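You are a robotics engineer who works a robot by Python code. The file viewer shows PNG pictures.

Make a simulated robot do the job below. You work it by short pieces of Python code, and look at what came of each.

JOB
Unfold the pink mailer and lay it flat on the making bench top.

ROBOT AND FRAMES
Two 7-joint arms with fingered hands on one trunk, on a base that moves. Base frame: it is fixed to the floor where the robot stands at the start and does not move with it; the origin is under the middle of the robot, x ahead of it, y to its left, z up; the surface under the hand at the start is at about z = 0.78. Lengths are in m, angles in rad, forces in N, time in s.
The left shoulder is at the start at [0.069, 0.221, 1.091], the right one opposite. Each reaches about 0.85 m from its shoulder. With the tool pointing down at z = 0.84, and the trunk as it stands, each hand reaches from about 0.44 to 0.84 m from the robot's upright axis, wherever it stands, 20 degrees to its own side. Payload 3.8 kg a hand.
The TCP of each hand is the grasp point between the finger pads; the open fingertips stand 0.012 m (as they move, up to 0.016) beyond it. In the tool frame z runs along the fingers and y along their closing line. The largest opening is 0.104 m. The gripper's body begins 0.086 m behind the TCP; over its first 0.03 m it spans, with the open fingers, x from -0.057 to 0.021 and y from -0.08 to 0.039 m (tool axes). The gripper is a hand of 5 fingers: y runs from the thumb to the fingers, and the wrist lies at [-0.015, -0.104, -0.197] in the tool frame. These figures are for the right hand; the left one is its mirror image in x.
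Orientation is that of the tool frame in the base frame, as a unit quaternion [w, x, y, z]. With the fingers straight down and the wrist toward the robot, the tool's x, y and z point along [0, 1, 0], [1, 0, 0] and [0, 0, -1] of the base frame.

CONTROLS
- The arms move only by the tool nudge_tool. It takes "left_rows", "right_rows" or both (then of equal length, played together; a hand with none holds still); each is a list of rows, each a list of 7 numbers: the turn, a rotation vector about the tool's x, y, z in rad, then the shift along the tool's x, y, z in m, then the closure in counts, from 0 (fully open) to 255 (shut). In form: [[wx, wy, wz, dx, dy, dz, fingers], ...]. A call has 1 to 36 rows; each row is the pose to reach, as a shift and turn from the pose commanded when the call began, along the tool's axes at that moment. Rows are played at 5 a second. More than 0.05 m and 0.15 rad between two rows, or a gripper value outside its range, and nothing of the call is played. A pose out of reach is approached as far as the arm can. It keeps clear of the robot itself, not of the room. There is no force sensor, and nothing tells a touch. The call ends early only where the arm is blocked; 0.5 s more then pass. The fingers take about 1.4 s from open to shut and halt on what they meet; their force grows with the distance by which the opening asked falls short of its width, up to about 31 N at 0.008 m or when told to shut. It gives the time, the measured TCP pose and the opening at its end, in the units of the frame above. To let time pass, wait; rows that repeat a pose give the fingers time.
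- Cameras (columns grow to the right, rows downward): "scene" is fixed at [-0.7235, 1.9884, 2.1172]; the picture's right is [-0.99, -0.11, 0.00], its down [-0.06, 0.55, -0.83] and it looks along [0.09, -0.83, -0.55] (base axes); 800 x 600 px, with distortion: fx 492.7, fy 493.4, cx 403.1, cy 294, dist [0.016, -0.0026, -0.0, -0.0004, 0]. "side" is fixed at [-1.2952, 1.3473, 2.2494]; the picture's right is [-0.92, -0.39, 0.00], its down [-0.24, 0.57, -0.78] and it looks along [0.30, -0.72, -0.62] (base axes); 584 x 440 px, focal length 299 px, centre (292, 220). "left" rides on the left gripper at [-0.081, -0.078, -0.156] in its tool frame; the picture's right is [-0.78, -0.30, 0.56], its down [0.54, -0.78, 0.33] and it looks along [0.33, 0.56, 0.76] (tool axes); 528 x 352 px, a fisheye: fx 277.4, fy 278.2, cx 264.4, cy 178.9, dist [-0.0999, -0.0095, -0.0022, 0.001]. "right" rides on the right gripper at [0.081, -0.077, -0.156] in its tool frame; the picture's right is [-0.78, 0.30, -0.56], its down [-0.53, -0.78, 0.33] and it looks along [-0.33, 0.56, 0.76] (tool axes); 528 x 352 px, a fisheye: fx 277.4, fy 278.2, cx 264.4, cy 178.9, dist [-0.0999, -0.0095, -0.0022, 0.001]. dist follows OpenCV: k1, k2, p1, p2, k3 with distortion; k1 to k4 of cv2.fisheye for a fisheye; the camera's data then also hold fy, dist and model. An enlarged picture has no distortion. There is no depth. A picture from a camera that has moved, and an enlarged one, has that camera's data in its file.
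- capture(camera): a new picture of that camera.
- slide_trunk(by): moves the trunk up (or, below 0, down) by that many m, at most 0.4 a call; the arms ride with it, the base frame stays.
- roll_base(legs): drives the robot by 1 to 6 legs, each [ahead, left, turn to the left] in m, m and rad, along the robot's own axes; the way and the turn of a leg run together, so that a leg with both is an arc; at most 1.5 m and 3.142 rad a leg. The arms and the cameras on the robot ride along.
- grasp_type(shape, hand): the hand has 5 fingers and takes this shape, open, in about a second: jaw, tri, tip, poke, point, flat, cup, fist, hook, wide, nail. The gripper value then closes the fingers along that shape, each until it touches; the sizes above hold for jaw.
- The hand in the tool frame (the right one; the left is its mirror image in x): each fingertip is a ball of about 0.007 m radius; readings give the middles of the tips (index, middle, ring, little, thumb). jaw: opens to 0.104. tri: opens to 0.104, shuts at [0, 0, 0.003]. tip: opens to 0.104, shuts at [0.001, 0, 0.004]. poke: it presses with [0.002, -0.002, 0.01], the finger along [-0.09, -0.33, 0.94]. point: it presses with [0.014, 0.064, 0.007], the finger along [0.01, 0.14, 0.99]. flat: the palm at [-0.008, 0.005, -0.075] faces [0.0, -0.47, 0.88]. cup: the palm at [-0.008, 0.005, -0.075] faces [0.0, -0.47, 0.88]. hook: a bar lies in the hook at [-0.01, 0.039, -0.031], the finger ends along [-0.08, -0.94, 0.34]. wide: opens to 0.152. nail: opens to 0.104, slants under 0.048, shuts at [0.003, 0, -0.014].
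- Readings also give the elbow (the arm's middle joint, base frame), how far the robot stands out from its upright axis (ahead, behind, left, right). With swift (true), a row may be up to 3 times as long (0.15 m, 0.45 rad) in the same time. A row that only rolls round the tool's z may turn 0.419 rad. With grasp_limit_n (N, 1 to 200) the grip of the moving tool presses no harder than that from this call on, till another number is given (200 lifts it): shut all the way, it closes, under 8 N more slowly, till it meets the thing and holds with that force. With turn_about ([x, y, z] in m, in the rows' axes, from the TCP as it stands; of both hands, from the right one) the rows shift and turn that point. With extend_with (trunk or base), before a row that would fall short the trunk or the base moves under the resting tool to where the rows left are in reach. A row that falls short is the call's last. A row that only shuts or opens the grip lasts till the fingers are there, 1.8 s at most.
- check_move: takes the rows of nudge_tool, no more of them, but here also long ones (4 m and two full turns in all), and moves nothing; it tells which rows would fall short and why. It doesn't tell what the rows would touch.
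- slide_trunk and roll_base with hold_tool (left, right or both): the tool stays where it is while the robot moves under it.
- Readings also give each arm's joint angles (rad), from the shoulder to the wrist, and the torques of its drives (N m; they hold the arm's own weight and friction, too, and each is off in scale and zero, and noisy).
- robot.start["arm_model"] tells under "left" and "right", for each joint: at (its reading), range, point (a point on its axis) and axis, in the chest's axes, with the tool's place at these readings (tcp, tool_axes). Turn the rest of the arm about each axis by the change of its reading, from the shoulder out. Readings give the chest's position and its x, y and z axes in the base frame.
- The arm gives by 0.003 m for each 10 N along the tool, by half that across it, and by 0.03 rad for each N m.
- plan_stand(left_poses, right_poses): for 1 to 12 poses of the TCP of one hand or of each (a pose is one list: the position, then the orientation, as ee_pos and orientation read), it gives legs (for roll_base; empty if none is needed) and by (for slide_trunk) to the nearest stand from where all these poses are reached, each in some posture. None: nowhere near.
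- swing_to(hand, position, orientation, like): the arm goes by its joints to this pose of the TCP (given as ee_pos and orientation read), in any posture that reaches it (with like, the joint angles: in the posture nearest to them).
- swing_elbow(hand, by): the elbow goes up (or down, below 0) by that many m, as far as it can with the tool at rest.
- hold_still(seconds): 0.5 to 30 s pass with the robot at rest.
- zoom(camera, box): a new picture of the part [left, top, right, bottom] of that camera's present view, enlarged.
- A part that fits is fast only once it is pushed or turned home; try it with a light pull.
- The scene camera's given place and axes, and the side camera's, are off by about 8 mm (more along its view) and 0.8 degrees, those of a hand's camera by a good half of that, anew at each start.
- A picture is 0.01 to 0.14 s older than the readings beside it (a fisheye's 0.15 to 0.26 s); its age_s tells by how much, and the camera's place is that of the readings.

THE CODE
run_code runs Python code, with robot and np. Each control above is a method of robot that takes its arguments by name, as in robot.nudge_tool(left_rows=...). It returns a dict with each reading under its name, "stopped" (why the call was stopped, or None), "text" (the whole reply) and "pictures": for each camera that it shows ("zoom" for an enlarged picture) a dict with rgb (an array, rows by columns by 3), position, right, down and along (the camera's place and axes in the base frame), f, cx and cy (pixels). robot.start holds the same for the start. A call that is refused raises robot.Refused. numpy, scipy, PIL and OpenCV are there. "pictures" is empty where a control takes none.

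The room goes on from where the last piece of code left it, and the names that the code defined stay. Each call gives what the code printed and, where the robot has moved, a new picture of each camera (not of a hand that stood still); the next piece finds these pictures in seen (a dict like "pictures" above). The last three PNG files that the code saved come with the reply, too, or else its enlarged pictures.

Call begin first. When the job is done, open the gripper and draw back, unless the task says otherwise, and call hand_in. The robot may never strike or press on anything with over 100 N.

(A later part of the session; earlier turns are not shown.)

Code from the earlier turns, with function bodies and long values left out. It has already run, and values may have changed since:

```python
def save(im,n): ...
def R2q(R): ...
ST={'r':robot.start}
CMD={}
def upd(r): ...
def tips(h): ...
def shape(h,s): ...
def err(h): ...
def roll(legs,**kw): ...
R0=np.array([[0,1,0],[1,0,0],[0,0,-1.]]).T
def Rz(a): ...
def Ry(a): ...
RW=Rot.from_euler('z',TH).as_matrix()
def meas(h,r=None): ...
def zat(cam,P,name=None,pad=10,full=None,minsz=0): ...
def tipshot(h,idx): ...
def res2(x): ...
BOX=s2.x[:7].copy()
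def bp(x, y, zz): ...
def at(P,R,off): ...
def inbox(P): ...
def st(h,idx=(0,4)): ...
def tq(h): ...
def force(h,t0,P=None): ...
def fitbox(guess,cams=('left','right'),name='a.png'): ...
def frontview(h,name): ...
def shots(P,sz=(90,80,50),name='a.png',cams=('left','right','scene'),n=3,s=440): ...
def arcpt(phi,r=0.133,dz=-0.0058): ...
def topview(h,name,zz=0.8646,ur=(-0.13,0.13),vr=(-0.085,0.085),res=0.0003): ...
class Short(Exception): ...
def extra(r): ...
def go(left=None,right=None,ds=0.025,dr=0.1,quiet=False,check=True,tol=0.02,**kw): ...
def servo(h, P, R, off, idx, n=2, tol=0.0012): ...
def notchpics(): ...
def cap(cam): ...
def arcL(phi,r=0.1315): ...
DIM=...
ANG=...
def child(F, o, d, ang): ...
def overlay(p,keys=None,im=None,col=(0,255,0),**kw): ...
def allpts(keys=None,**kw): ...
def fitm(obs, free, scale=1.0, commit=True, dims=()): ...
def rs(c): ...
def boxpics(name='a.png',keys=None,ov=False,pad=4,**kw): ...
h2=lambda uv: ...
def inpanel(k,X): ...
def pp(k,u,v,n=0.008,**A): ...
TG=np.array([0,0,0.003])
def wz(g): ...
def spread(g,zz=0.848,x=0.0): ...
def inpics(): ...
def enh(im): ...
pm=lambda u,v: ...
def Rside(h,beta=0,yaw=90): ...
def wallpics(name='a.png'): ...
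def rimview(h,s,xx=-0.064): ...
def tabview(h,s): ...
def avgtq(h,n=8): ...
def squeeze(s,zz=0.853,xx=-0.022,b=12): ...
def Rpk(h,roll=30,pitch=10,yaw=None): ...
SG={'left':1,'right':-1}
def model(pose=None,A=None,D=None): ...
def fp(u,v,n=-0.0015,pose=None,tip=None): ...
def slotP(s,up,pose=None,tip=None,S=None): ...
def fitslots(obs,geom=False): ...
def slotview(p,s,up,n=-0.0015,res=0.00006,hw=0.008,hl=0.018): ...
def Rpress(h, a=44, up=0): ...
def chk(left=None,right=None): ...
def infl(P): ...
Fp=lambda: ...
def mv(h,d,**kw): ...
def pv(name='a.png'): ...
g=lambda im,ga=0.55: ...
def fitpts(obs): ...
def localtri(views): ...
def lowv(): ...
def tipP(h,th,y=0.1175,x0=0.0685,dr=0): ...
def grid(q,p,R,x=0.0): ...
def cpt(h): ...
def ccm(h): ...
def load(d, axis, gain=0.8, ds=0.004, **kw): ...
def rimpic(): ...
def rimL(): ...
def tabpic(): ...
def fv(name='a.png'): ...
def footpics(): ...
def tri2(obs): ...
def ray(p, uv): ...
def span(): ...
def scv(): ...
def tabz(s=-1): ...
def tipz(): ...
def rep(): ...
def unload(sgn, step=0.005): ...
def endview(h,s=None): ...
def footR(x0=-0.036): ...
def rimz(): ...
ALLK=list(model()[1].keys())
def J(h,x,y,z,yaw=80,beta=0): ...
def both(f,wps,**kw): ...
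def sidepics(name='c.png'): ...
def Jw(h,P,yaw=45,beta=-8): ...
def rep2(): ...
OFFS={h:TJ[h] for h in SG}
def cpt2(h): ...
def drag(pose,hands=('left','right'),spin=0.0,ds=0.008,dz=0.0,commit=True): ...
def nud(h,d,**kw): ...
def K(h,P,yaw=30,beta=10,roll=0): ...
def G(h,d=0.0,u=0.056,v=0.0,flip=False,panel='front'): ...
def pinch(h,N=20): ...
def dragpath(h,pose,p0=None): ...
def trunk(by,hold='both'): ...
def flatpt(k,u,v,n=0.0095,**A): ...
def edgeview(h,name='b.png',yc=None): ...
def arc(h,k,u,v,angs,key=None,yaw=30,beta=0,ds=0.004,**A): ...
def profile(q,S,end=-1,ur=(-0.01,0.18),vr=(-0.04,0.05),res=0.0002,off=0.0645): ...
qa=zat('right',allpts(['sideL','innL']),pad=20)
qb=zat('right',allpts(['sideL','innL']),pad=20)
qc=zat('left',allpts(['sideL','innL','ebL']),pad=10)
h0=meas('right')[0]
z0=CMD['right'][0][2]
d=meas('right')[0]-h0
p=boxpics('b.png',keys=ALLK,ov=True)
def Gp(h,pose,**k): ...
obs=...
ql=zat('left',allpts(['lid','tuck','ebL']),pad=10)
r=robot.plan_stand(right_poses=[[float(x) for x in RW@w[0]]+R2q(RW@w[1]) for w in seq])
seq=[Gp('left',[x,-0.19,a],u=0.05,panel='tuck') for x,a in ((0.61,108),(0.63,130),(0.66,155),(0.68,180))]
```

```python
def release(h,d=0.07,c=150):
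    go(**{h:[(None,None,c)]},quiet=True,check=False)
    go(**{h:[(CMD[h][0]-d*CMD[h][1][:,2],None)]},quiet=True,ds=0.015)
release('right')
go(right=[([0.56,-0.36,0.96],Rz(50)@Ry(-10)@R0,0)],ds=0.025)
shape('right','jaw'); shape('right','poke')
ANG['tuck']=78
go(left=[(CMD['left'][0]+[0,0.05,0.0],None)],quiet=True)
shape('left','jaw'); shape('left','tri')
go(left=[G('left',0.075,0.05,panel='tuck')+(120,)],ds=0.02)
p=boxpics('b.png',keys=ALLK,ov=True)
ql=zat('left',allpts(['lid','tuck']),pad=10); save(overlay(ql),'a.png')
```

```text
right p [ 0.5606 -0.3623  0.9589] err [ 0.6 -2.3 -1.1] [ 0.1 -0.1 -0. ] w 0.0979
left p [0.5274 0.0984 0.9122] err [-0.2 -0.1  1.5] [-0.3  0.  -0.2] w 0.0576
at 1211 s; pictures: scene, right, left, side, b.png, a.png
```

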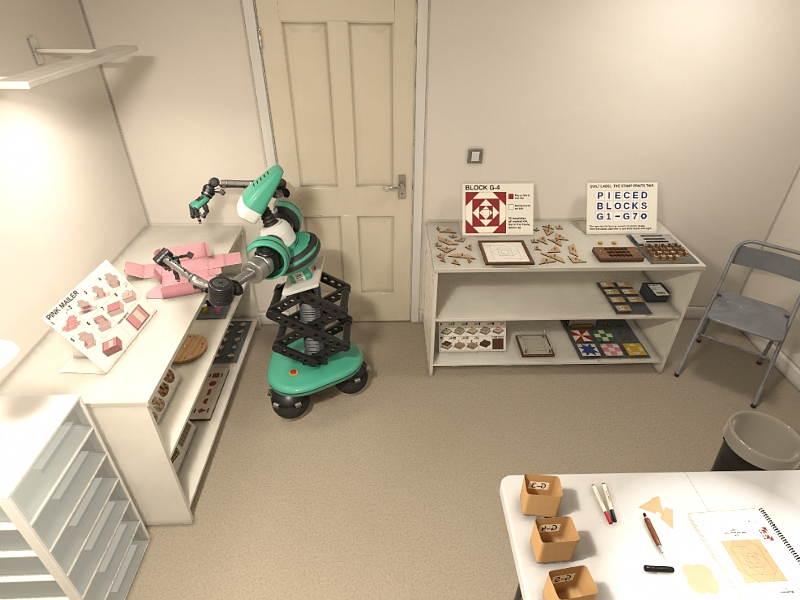

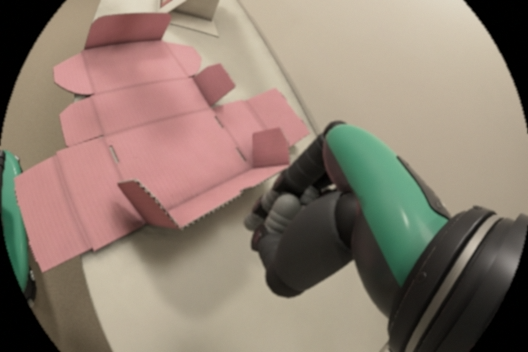

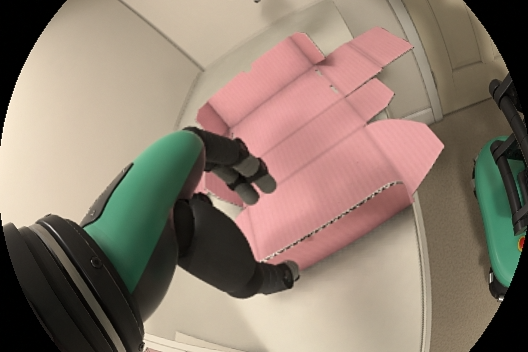

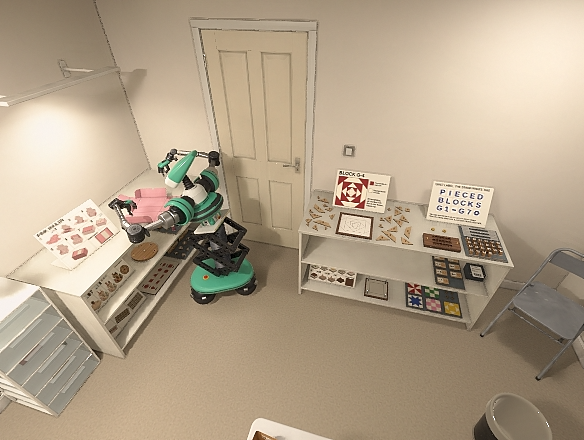

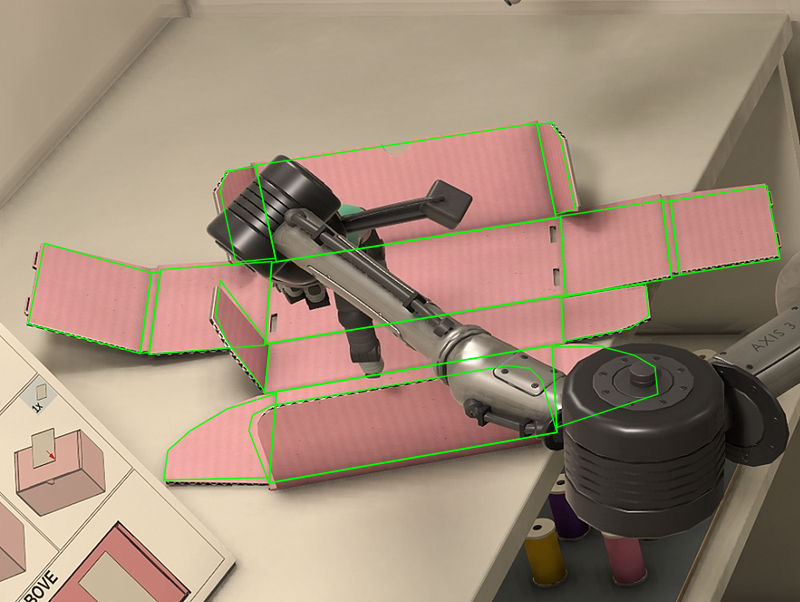

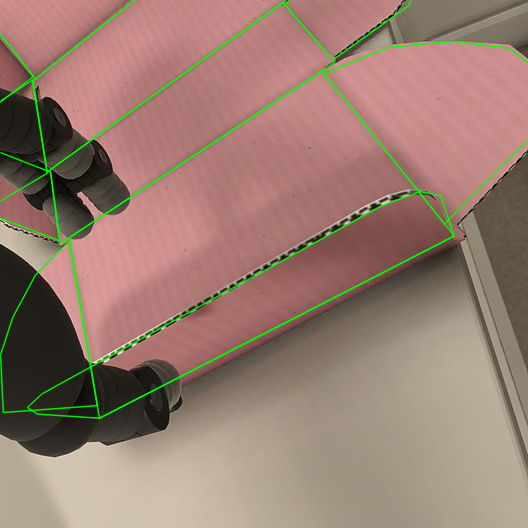

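```python
print(ST['r']['left_elbow'])
roll([[-0.09,0,0]],hold_tool='both'); print(ST['r']['left_elbow'])
go(left=[G('left',0.04,0.05,panel='tuck')+(120,),G('left',0.0,0.048,panel='tuck')+(120,)],ds=0.012)
pinch('left'); OFFS['left']=TG
drag([0.645,-0.19,145],hands=('left',),spin=1.0,ds=0.010); print(ST['r']['left_elbow'])
p=boxpics('b.png',keys=ALLK,ov=True)
```

```text
[0.1661, 0.4372, 1.0206]
None [-0.0821, -0.09, 0.133]
[0.1541, 0.39, 1.0246]
left p [0.5335 0.0827 0.8368] err [ 1.  -1.3  1.6] [-0.3  0.   0.2] w 0.0552
left width 0.0 [[-0.009, 0.0053, 0.0048], [0.0091, 0.0067, 0.0027], [0.0252, -0.0072, -0.0582], [0.0361, -0.0077, -0.0635], [0.0001, -0.0075, 0.0025]]
[0.1294, 0.4003, 1.0182]
at 1224 s; pictures: scene, left, side, b.png
```

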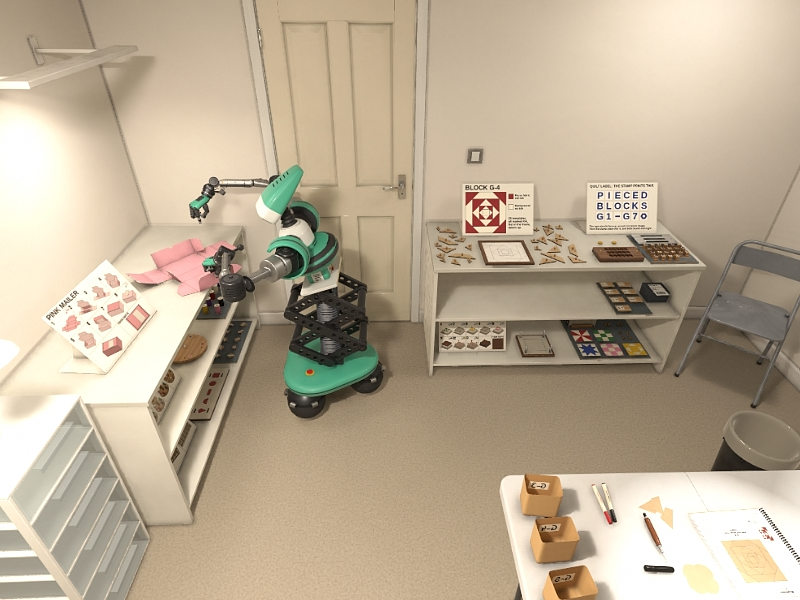

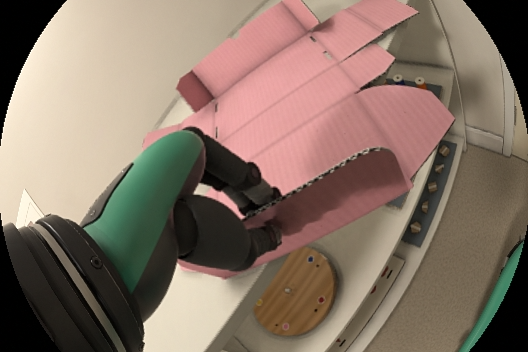

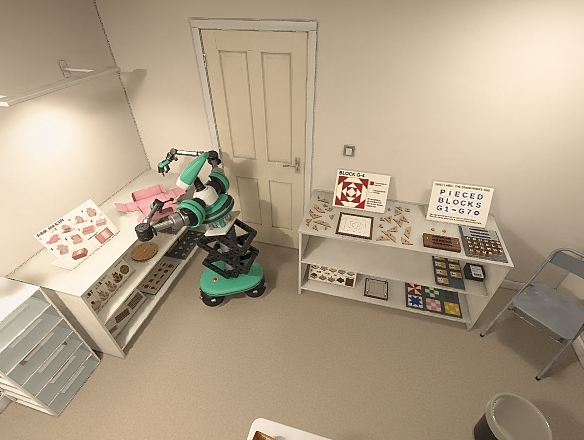

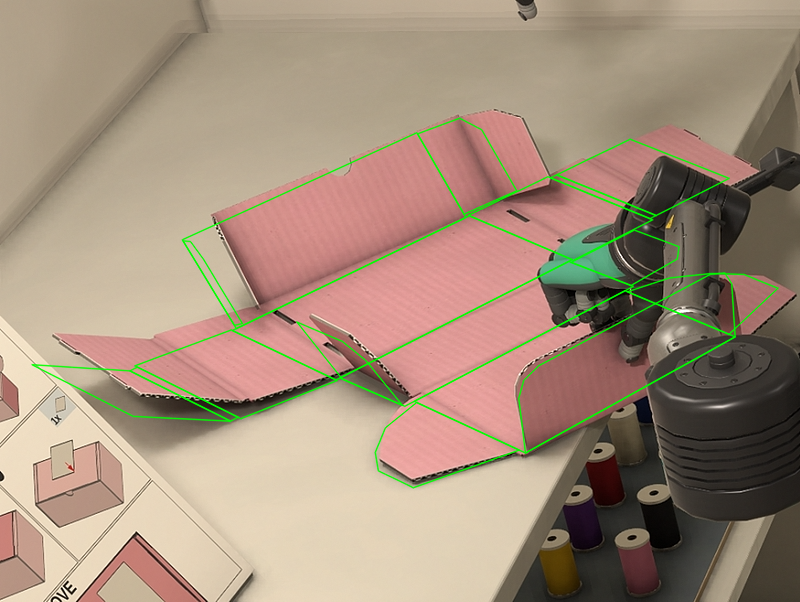

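```python
obs=[(p,'front',2,(212,214)),(p,'front',1,(459,116)),(p,'floor',0,(259,306)),(p,'lid',1,(525,453)),(p,'sideR',2,(214,405)),(p,'innR',1,(52,334)),(p,'innL',2,(673,125)),(p,'back',1,(410,397))]
fitm(obs,['pose'])
Rh=CMD['left'][1]; print('hand yaw',np.degrees(np.arctan2(-Rh[0,0],Rh[1,0])))
drag([0.675,-0.215,182],hands=('left',),spin=0.85,ds=0.010); print(ST['r']['left_elbow'],meas('left')[0])
p=boxpics('b.png',keys=ALLK,ov=True)
```

```text
pose [  0.6325  -0.2137 140.0269] {} {} res [ 2.9  3.   1.9 11.2 36.   1.3  6.3  4.6]
hand yaw -35.0
[0.2826, 0.1516, 1.0163] [ 0.3775 -0.2248  0.8364]
at 1230 s; pictures: scene, left, side, b.png
```

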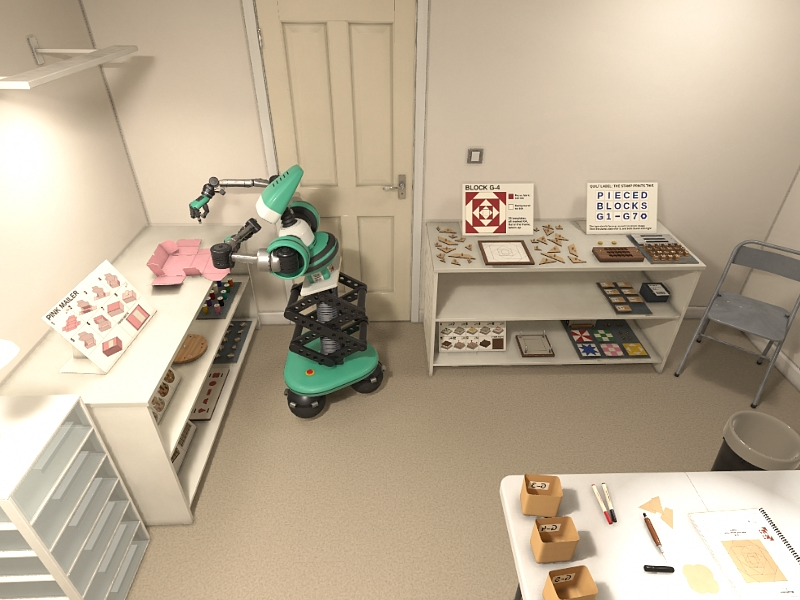

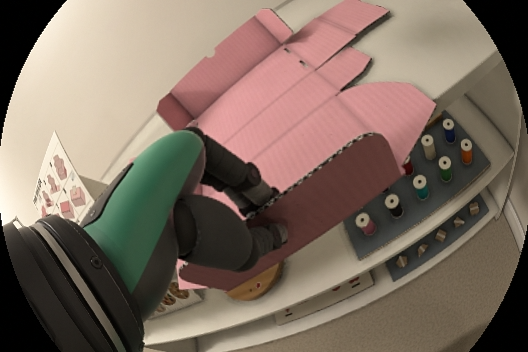

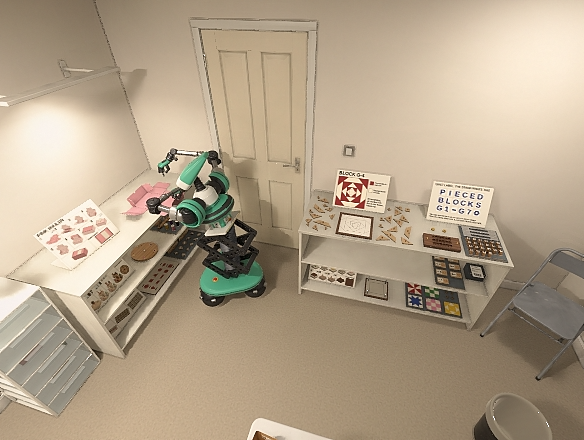

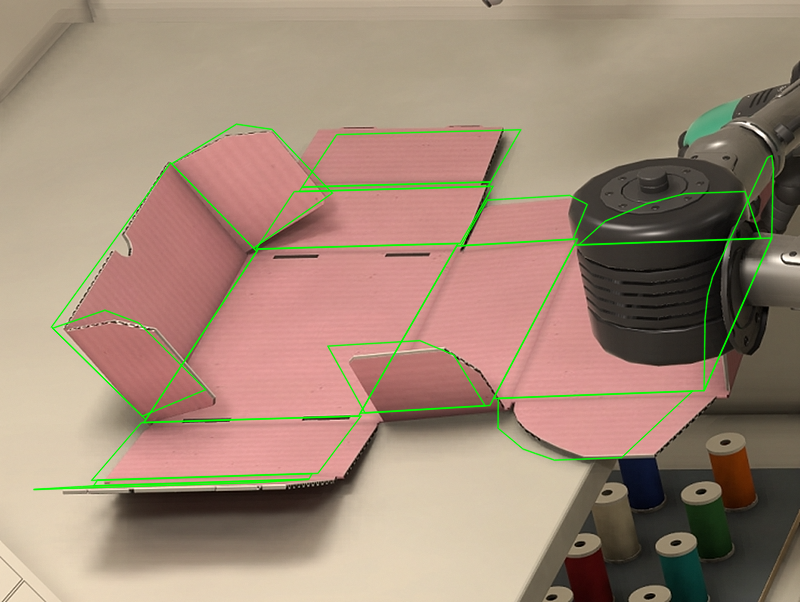

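```python
obs=[(p,'front',2,(66,330)),(p,'front',1,(170,164)),(p,'floor',3,(254,249)),(p,'lid',1,(726,397)),(p,'sideR',2,(337,483)),(p,'innR',1,(63,492)),(p,'innL',2,(318,129)),(p,'innL',1,(502,128)),(p,'back',1,(505,410)),(p,'floor',1,(380,420))]
fitm(obs,['pose','front'])
release('left')
go(left=[([0.42,-0.08,0.94],Rz(-40)@R0,0)],ds=0.02)
shape('left','jaw'); shape('left','poke')
p=boxpics('b.png',keys=ALLK,ov=True)
ql=zat('left',allpts(['lid','tuck']),pad=10); save(overlay(ql),'a.png')
```

```text
pose [  0.6703  -0.211  184.8713] {'front': np.float64(64.1)} {} res [ 2.   2.   5.3 15.9 10.9  4.1 10.7  5.   8.4  7.5]
left p [ 0.4193 -0.08    0.9397] err [-0.7  0.  -0.3] [-0.2  0.2  0. ] w 0.0954
at 1240 s; pictures: scene, left, side, b.png, a.png
```

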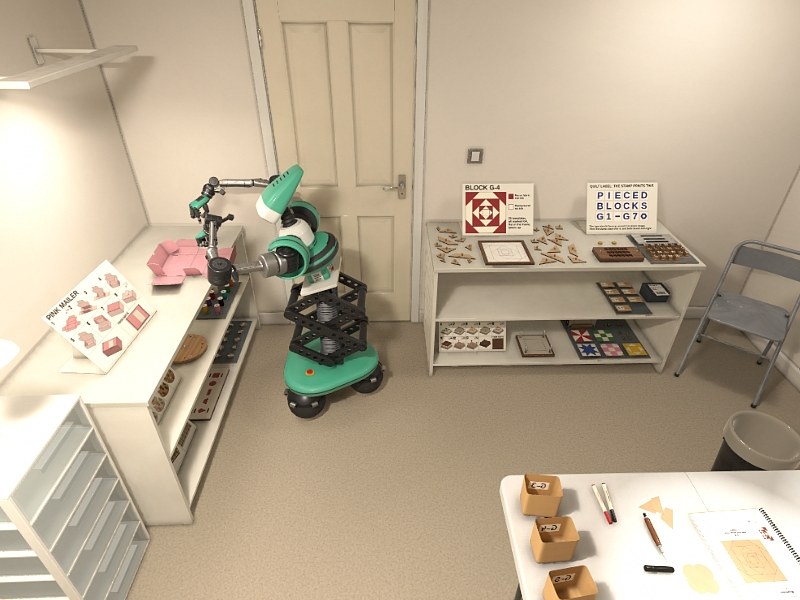

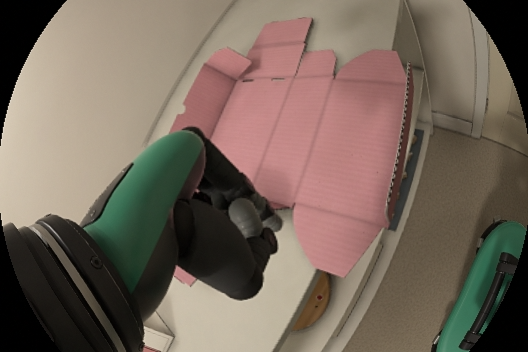

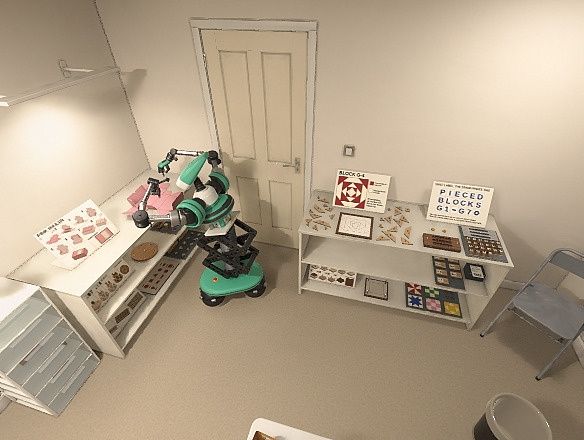

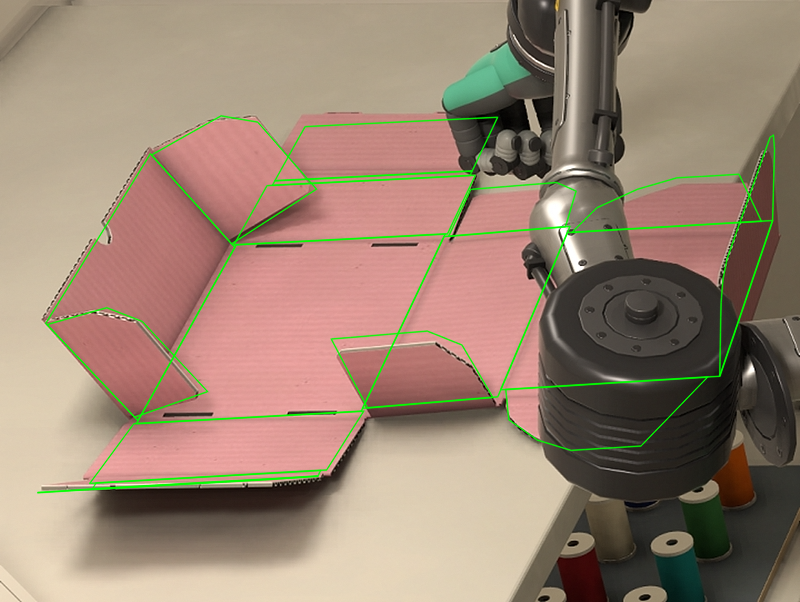

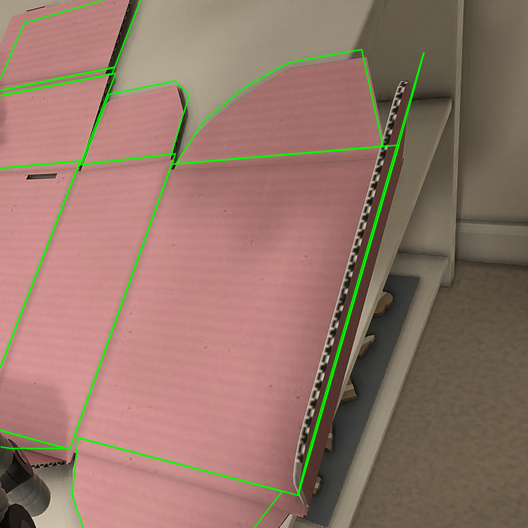

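```python
BOX[:3]=[0.669,-0.209,184.3]; ANG['tuck']=83; DIM['Ll']=0.1355
Pp=flatpt('lid',0.045,0.04); print(Pp)
Pt=flatpt('tuck',0.055,-0.035,tuck=98); print(Pt)
go(right=[K('right',[0.50,-0.30,0.92],65,0),K('right',Pp+[0,0,0.04],65,0),K('right',Pp+[0,0,0.008],65,0)],ds=0.02)
T0={h:tq(h) for h in SG}
def press(h,P,yaw,beta=0,depth=0.004,zc=0.7890):
    e=err(h)[0][2]/1000
    go(**{h:[K(h,[P[0],P[1],zc-depth-e],yaw,beta)]},ds=0.004,quiet=True)
    print(h,'press tip',tips(h)[0].round(4),'err',err(h)[0].round(1),'F',force(h,T0[h],tips(h)[0]).round(1))
press('right',Pp,65)
go(left=[K('left',Pt+[0.004,0,0.05],55,0),K('left',Pt+[0.002,0,0],55,0)],ds=0.012)
shots([Pp,Pt],sz=(200,200,60))
```

```text
[ 0.4785 -0.2634  0.7907]
[ 0.3997 -0.1942  0.8343]
right p [ 0.4757 -0.2697  0.8027] err [-0.9 -1.3 -1. ] [-0.1  0.   0. ] w 0.0002
right press tip [ 0.4745 -0.2686  0.7899] err [ 0.4 -0.4  1.6] F [0.8 1.  5.6]
left p [ 0.3978 -0.188   0.8403] err [-1.2  1.6  1. ] [-0.1 -0.  -0. ] w 0.0
at 1248 s; pictures: scene, right, left, side, a.png
```

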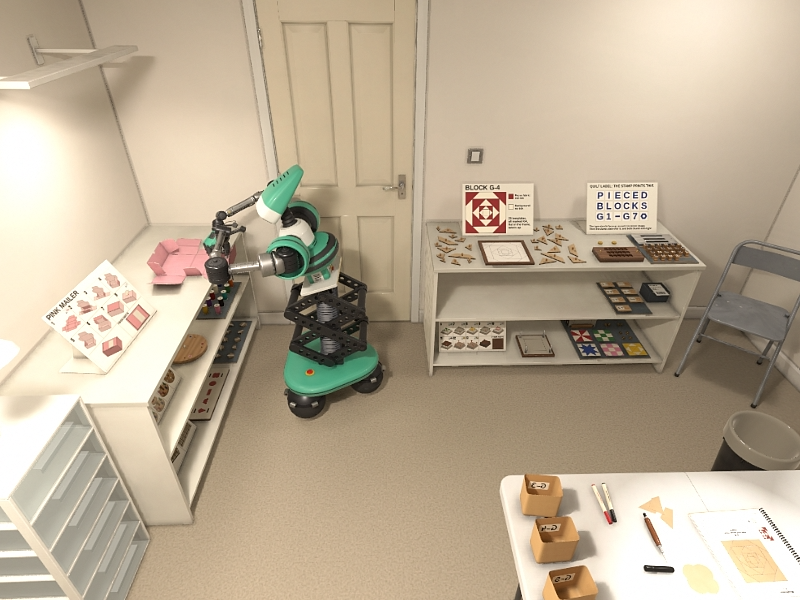

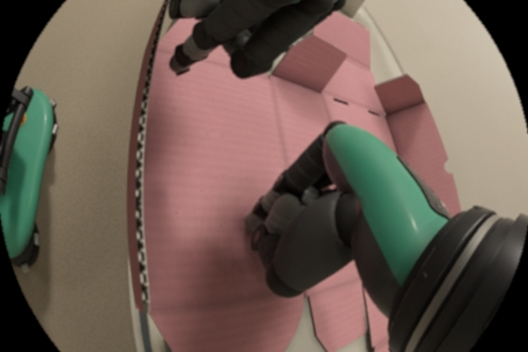

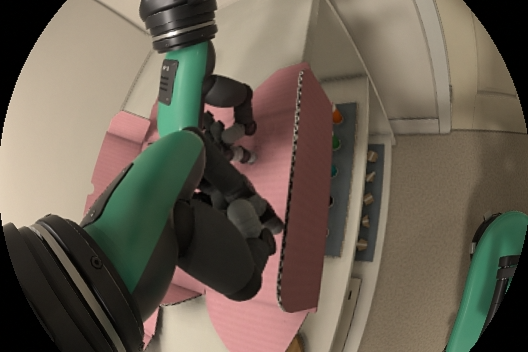

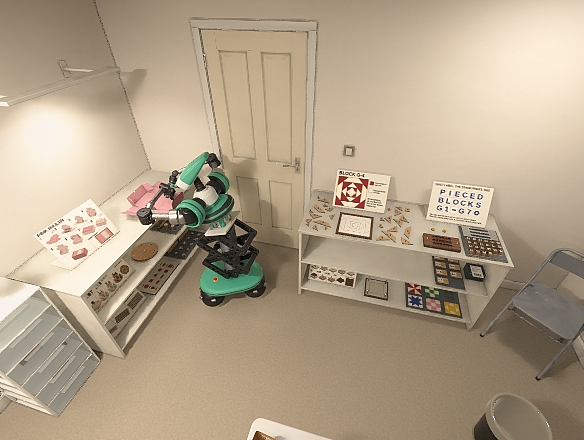

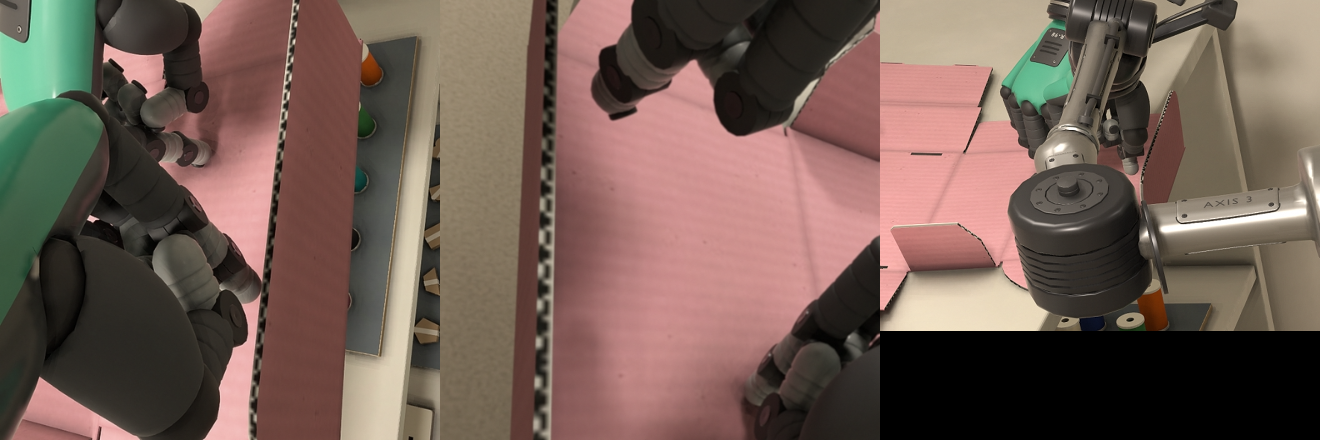

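```python
arc('left','tuck',0.055,-0.035,[83,70,55,40,25,10,0,-9,-18],yaw=55,ds=0.006); upd(robot.hold_still(seconds=2))
qa=zat('right',allpts(['tuck'],A={'tuck':0}),pad=15)
arc('left','tuck',0.055,-0.035,[-8,5,20],yaw=55,ds=0.006)
go(left=[K('left',[0.36,-0.05,0.88],40,0)],ds=0.015,quiet=True)
ANG.update(tuck=0,back=0.5,lid=-0.5)
ql=zat('left',allpts(['lid','tuck']),pad=10); save(overlay(ql),'a.png')
p=boxpics('b.png',keys=ALLK,ov=True)
```

```text
at 1261 s; pictures: scene, left, side, a.png, b.png
```

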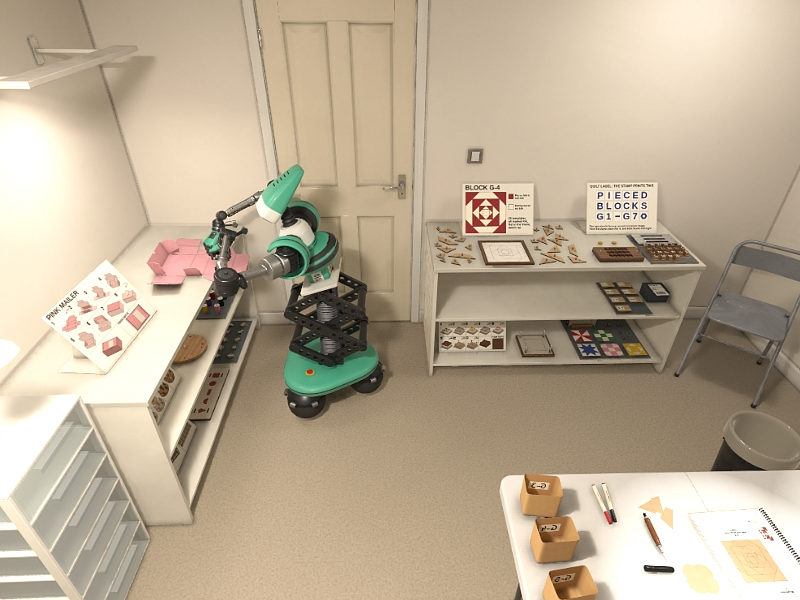

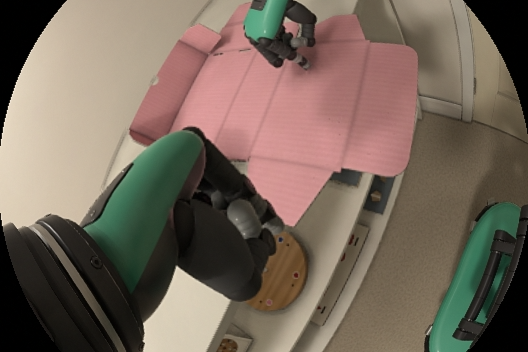

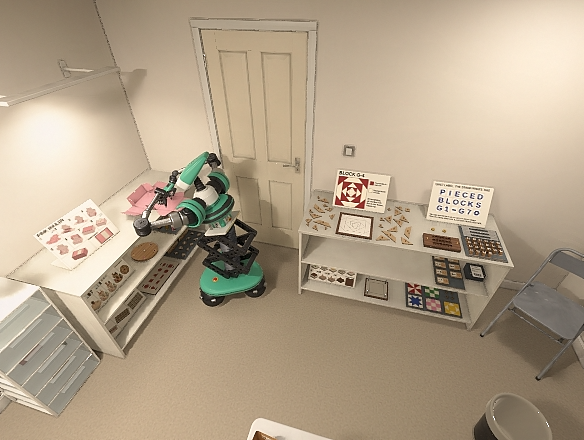

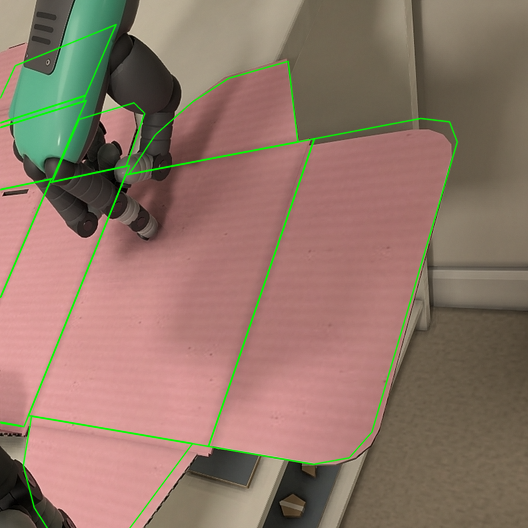

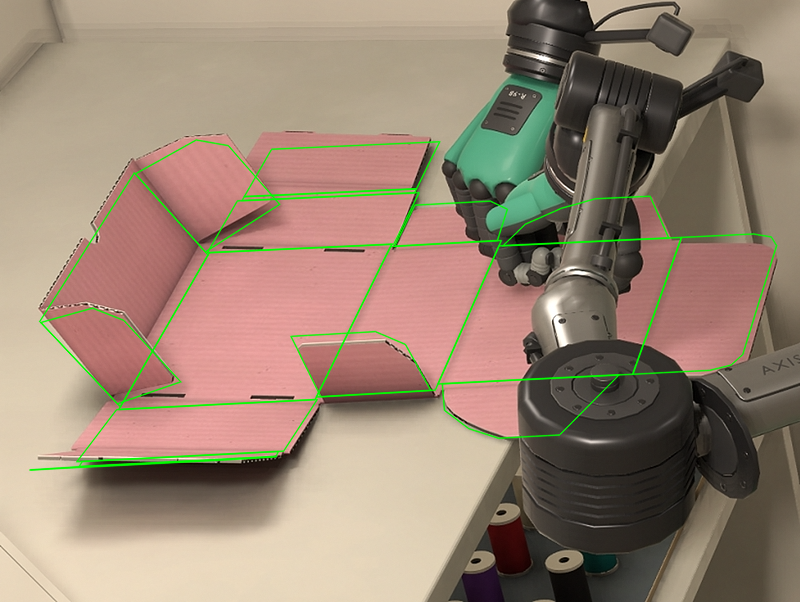

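```python
PIV=np.array([0.055,-0.03]); Pp=bp(*PIV,0.79); print(Pp)
go(right=[(CMD['right'][0]+[0,0,0.03],None),K('right',Pp+[0,0,0.04],50,0),K('right',Pp+[0,0,0.009],50,0)],ds=0.015)
Pe=bp(-0.083,-0.243,0.806); print(Pe)
chk(left=[K('left',Pe+[0,0,0.1],10,5),K('left',Pe,10,5)])
p=boxpics('b.png',keys=ALLK,ov=True)
```

```text
[ 0.6119 -0.1832  0.79  ]
right p [ 0.6087 -0.1877  0.8031] err [-0.1 -0.2 -0.9] [-0.1  0.   0.1] w 0.0002
[0.7335 0.0395 0.806 ]
every row is in reach
at 1265 s; pictures: scene, right, side, b.png
```

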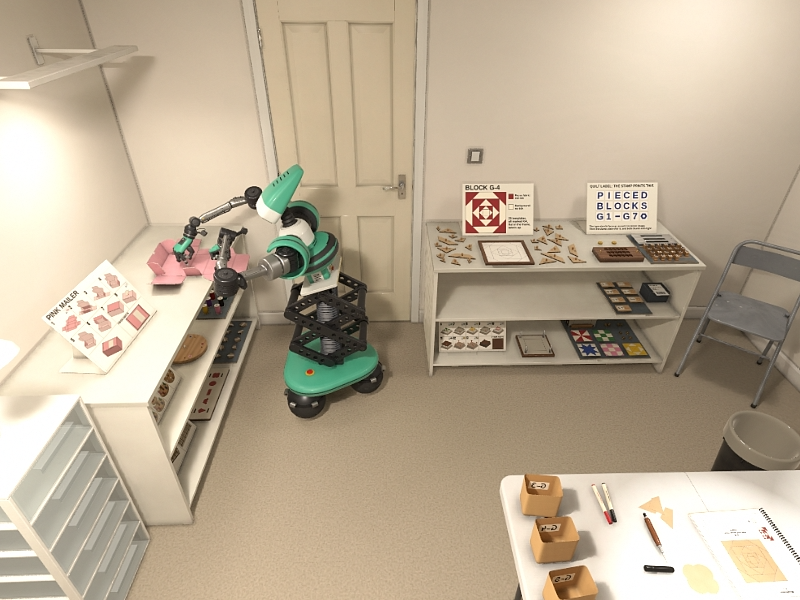

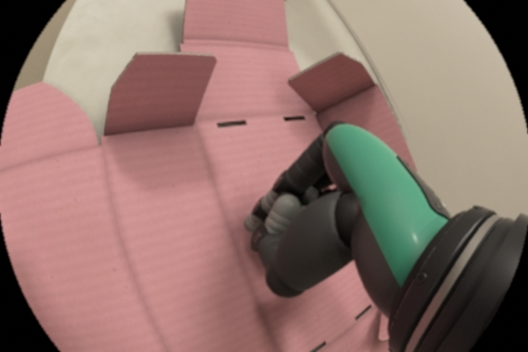

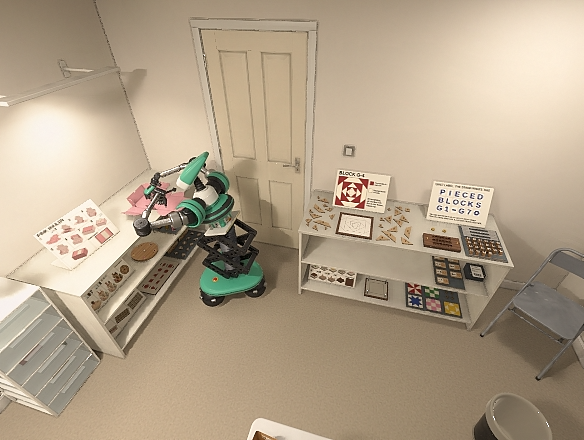

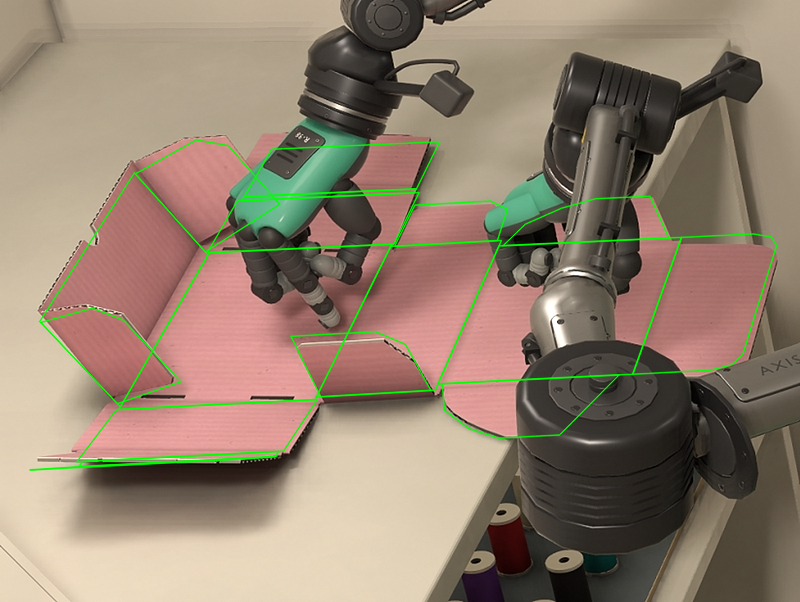

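```python
T0={h:tq(h) for h in SG}
press('right',Pp,50,depth=0.003)
go(left=[K('left',[0.42,0.0,0.92],25,5),K('left',Pe+[0,0,0.09],10,5),K('left',Pe+[0.003,0,0.0],10,5)],ds=0.02)
print(ST['r']['left_elbow'])
shots([Pe],sz=(160,100,60))
```

```text
right press tip [ 0.6071 -0.1872  0.7906] err [ 1.2 -0.4  1.1] F [ 0.2 -0.8  5.4]
left p [0.7312 0.0415 0.8115] err [0.2 0.5 1. ] [-0.2  0.  -0.3] w 0.0
[0.2757, 0.2156, 0.9917]
at 1272 s; pictures: scene, right, left, side, a.png
```

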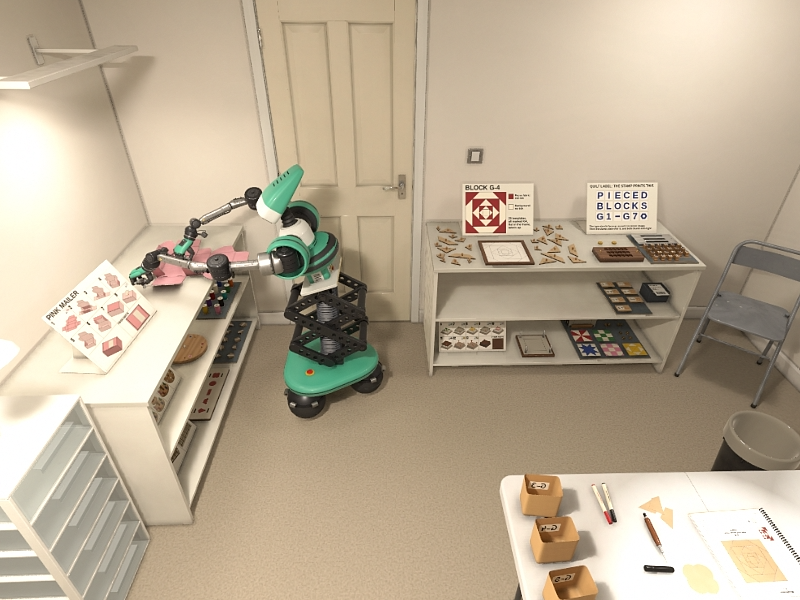

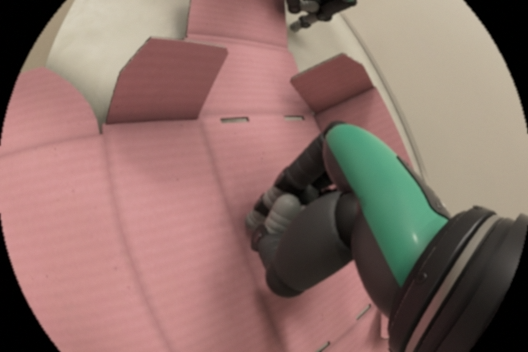

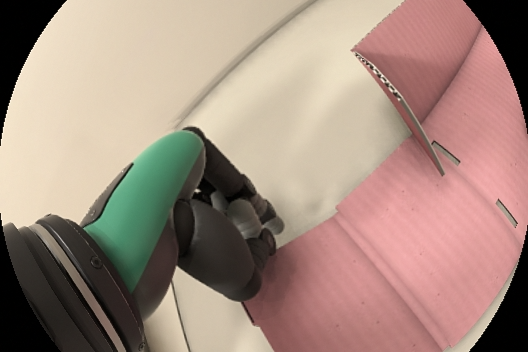

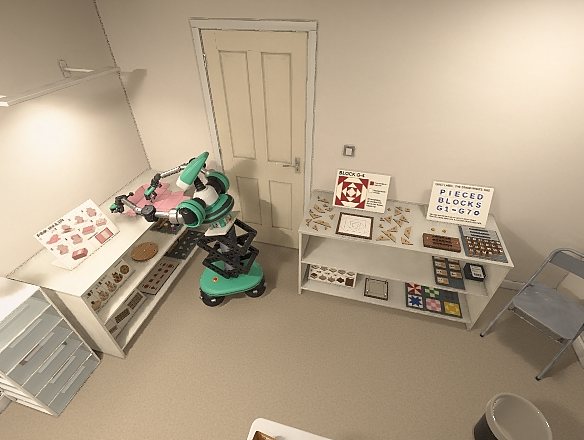

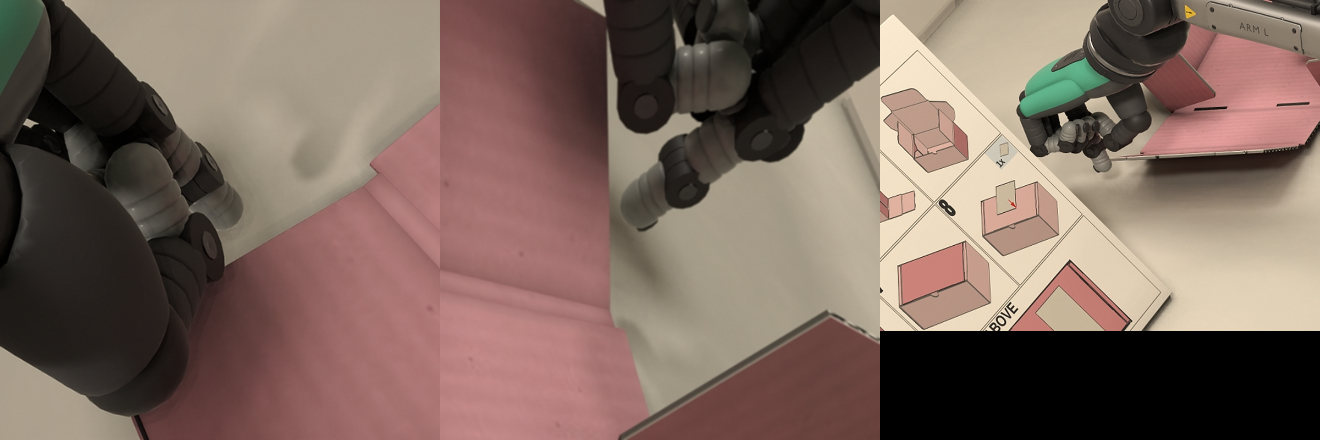

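```python
Wp=tips('right')[0][:2].copy()
def pivpose(a,Wp=None,piv=None):
    return np.r_[Wp-(Rz(a)@np.r_[piv,0])[:2],a]
PIV=(Rz(-BOX[2])@np.r_[Wp-BOX[:2],0])[:2]; print(PIV)
LOC=np.array([-0.0735,-0.243])
def orbit(h,a0,a1,loc,z,yaw0,yaw1,beta=5,ds=0.008):
    W=[]
    for a in np.linspace(a0,a1,int(abs(a1-a0)/3)+2):
        f=(a-a0)/(a1-a0); W.append(K(h,np.r_[Wp+(Rz(a)@np.r_[loc-PIV,0])[:2],z],yaw0+f*(yaw1-yaw0),beta))
    go(**{h:W},ds=ds,quiet=True); BOX[:3]=pivpose(a1,Wp,PIV)
orbit('left',184.3,210,LOC,0.808,10,30)
p=boxpics('b.png',keys=ALLK,ov=True)
shots([CMD['left'][0]],sz=(160,100,60))
```

```text
[ 0.0592 -0.0281]
at 1277 s; pictures: scene, left, side, b.png, a.png
```

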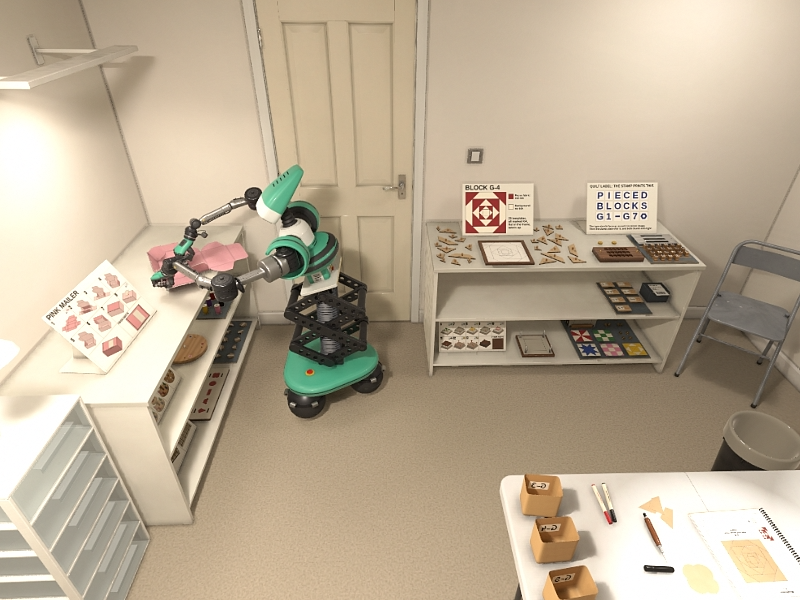

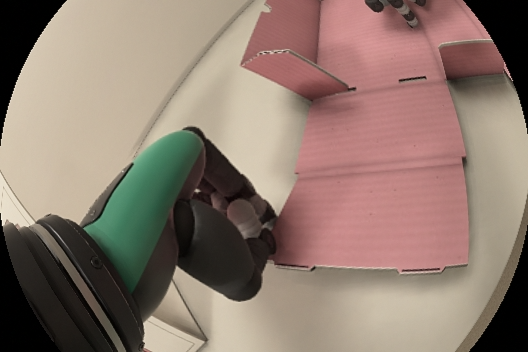

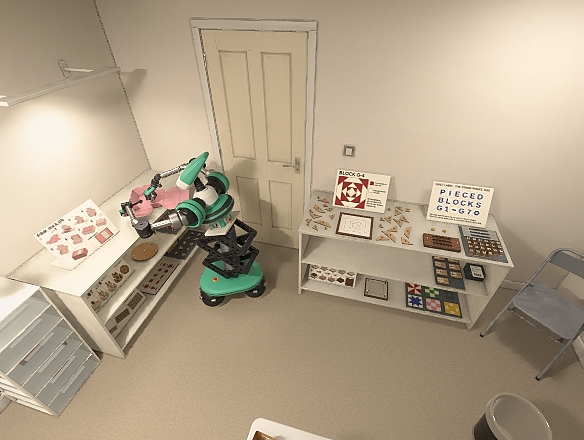

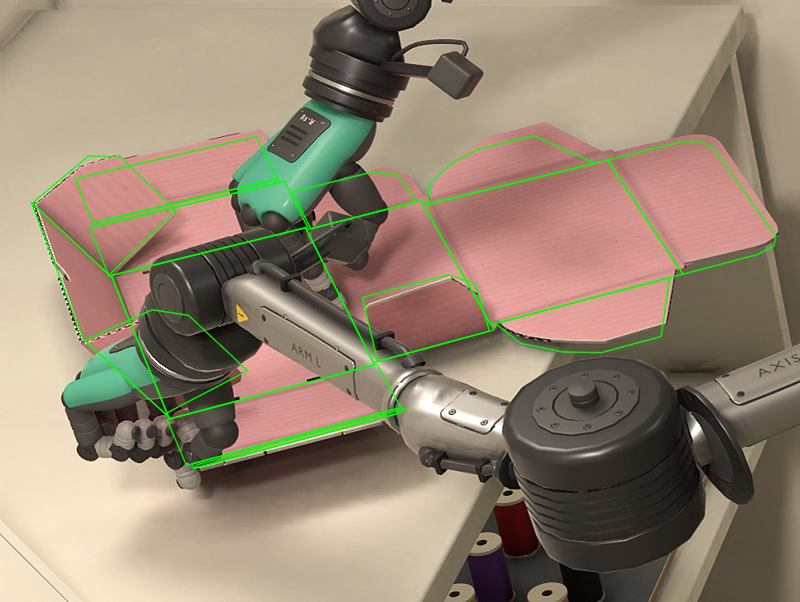

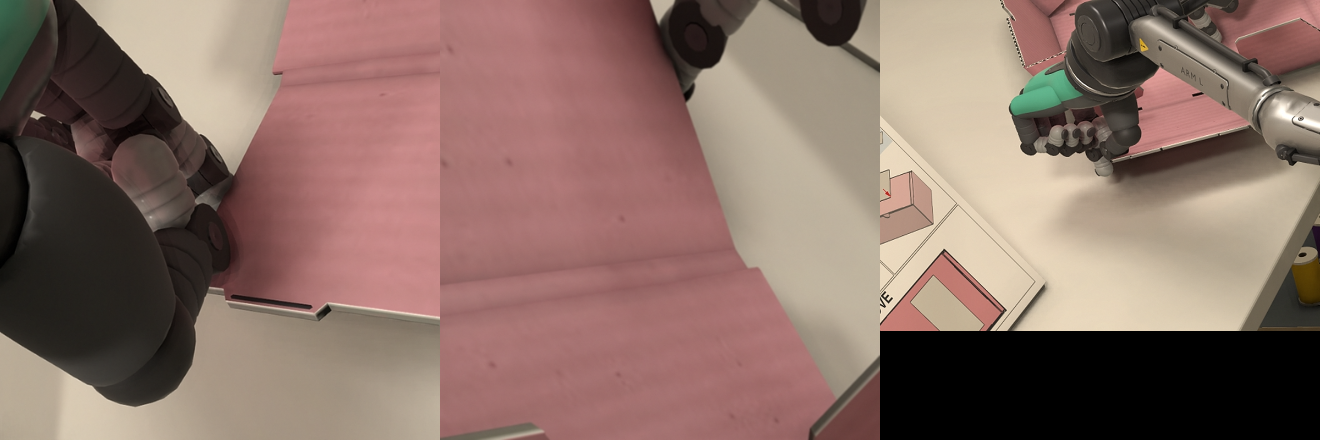

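```python
orbit('left',210,240,LOC,0.808,30,20)
p=boxpics('a.png',keys=ALLK,ov=True)
orbit('left',240,266,LOC,0.808,20,10)
p=boxpics('b.png',keys=ALLK,ov=True)
q=edgeview('left','c.png')
```

```text
at 1288 s; pictures: scene, left, side, a.png, b.png, c.png
```

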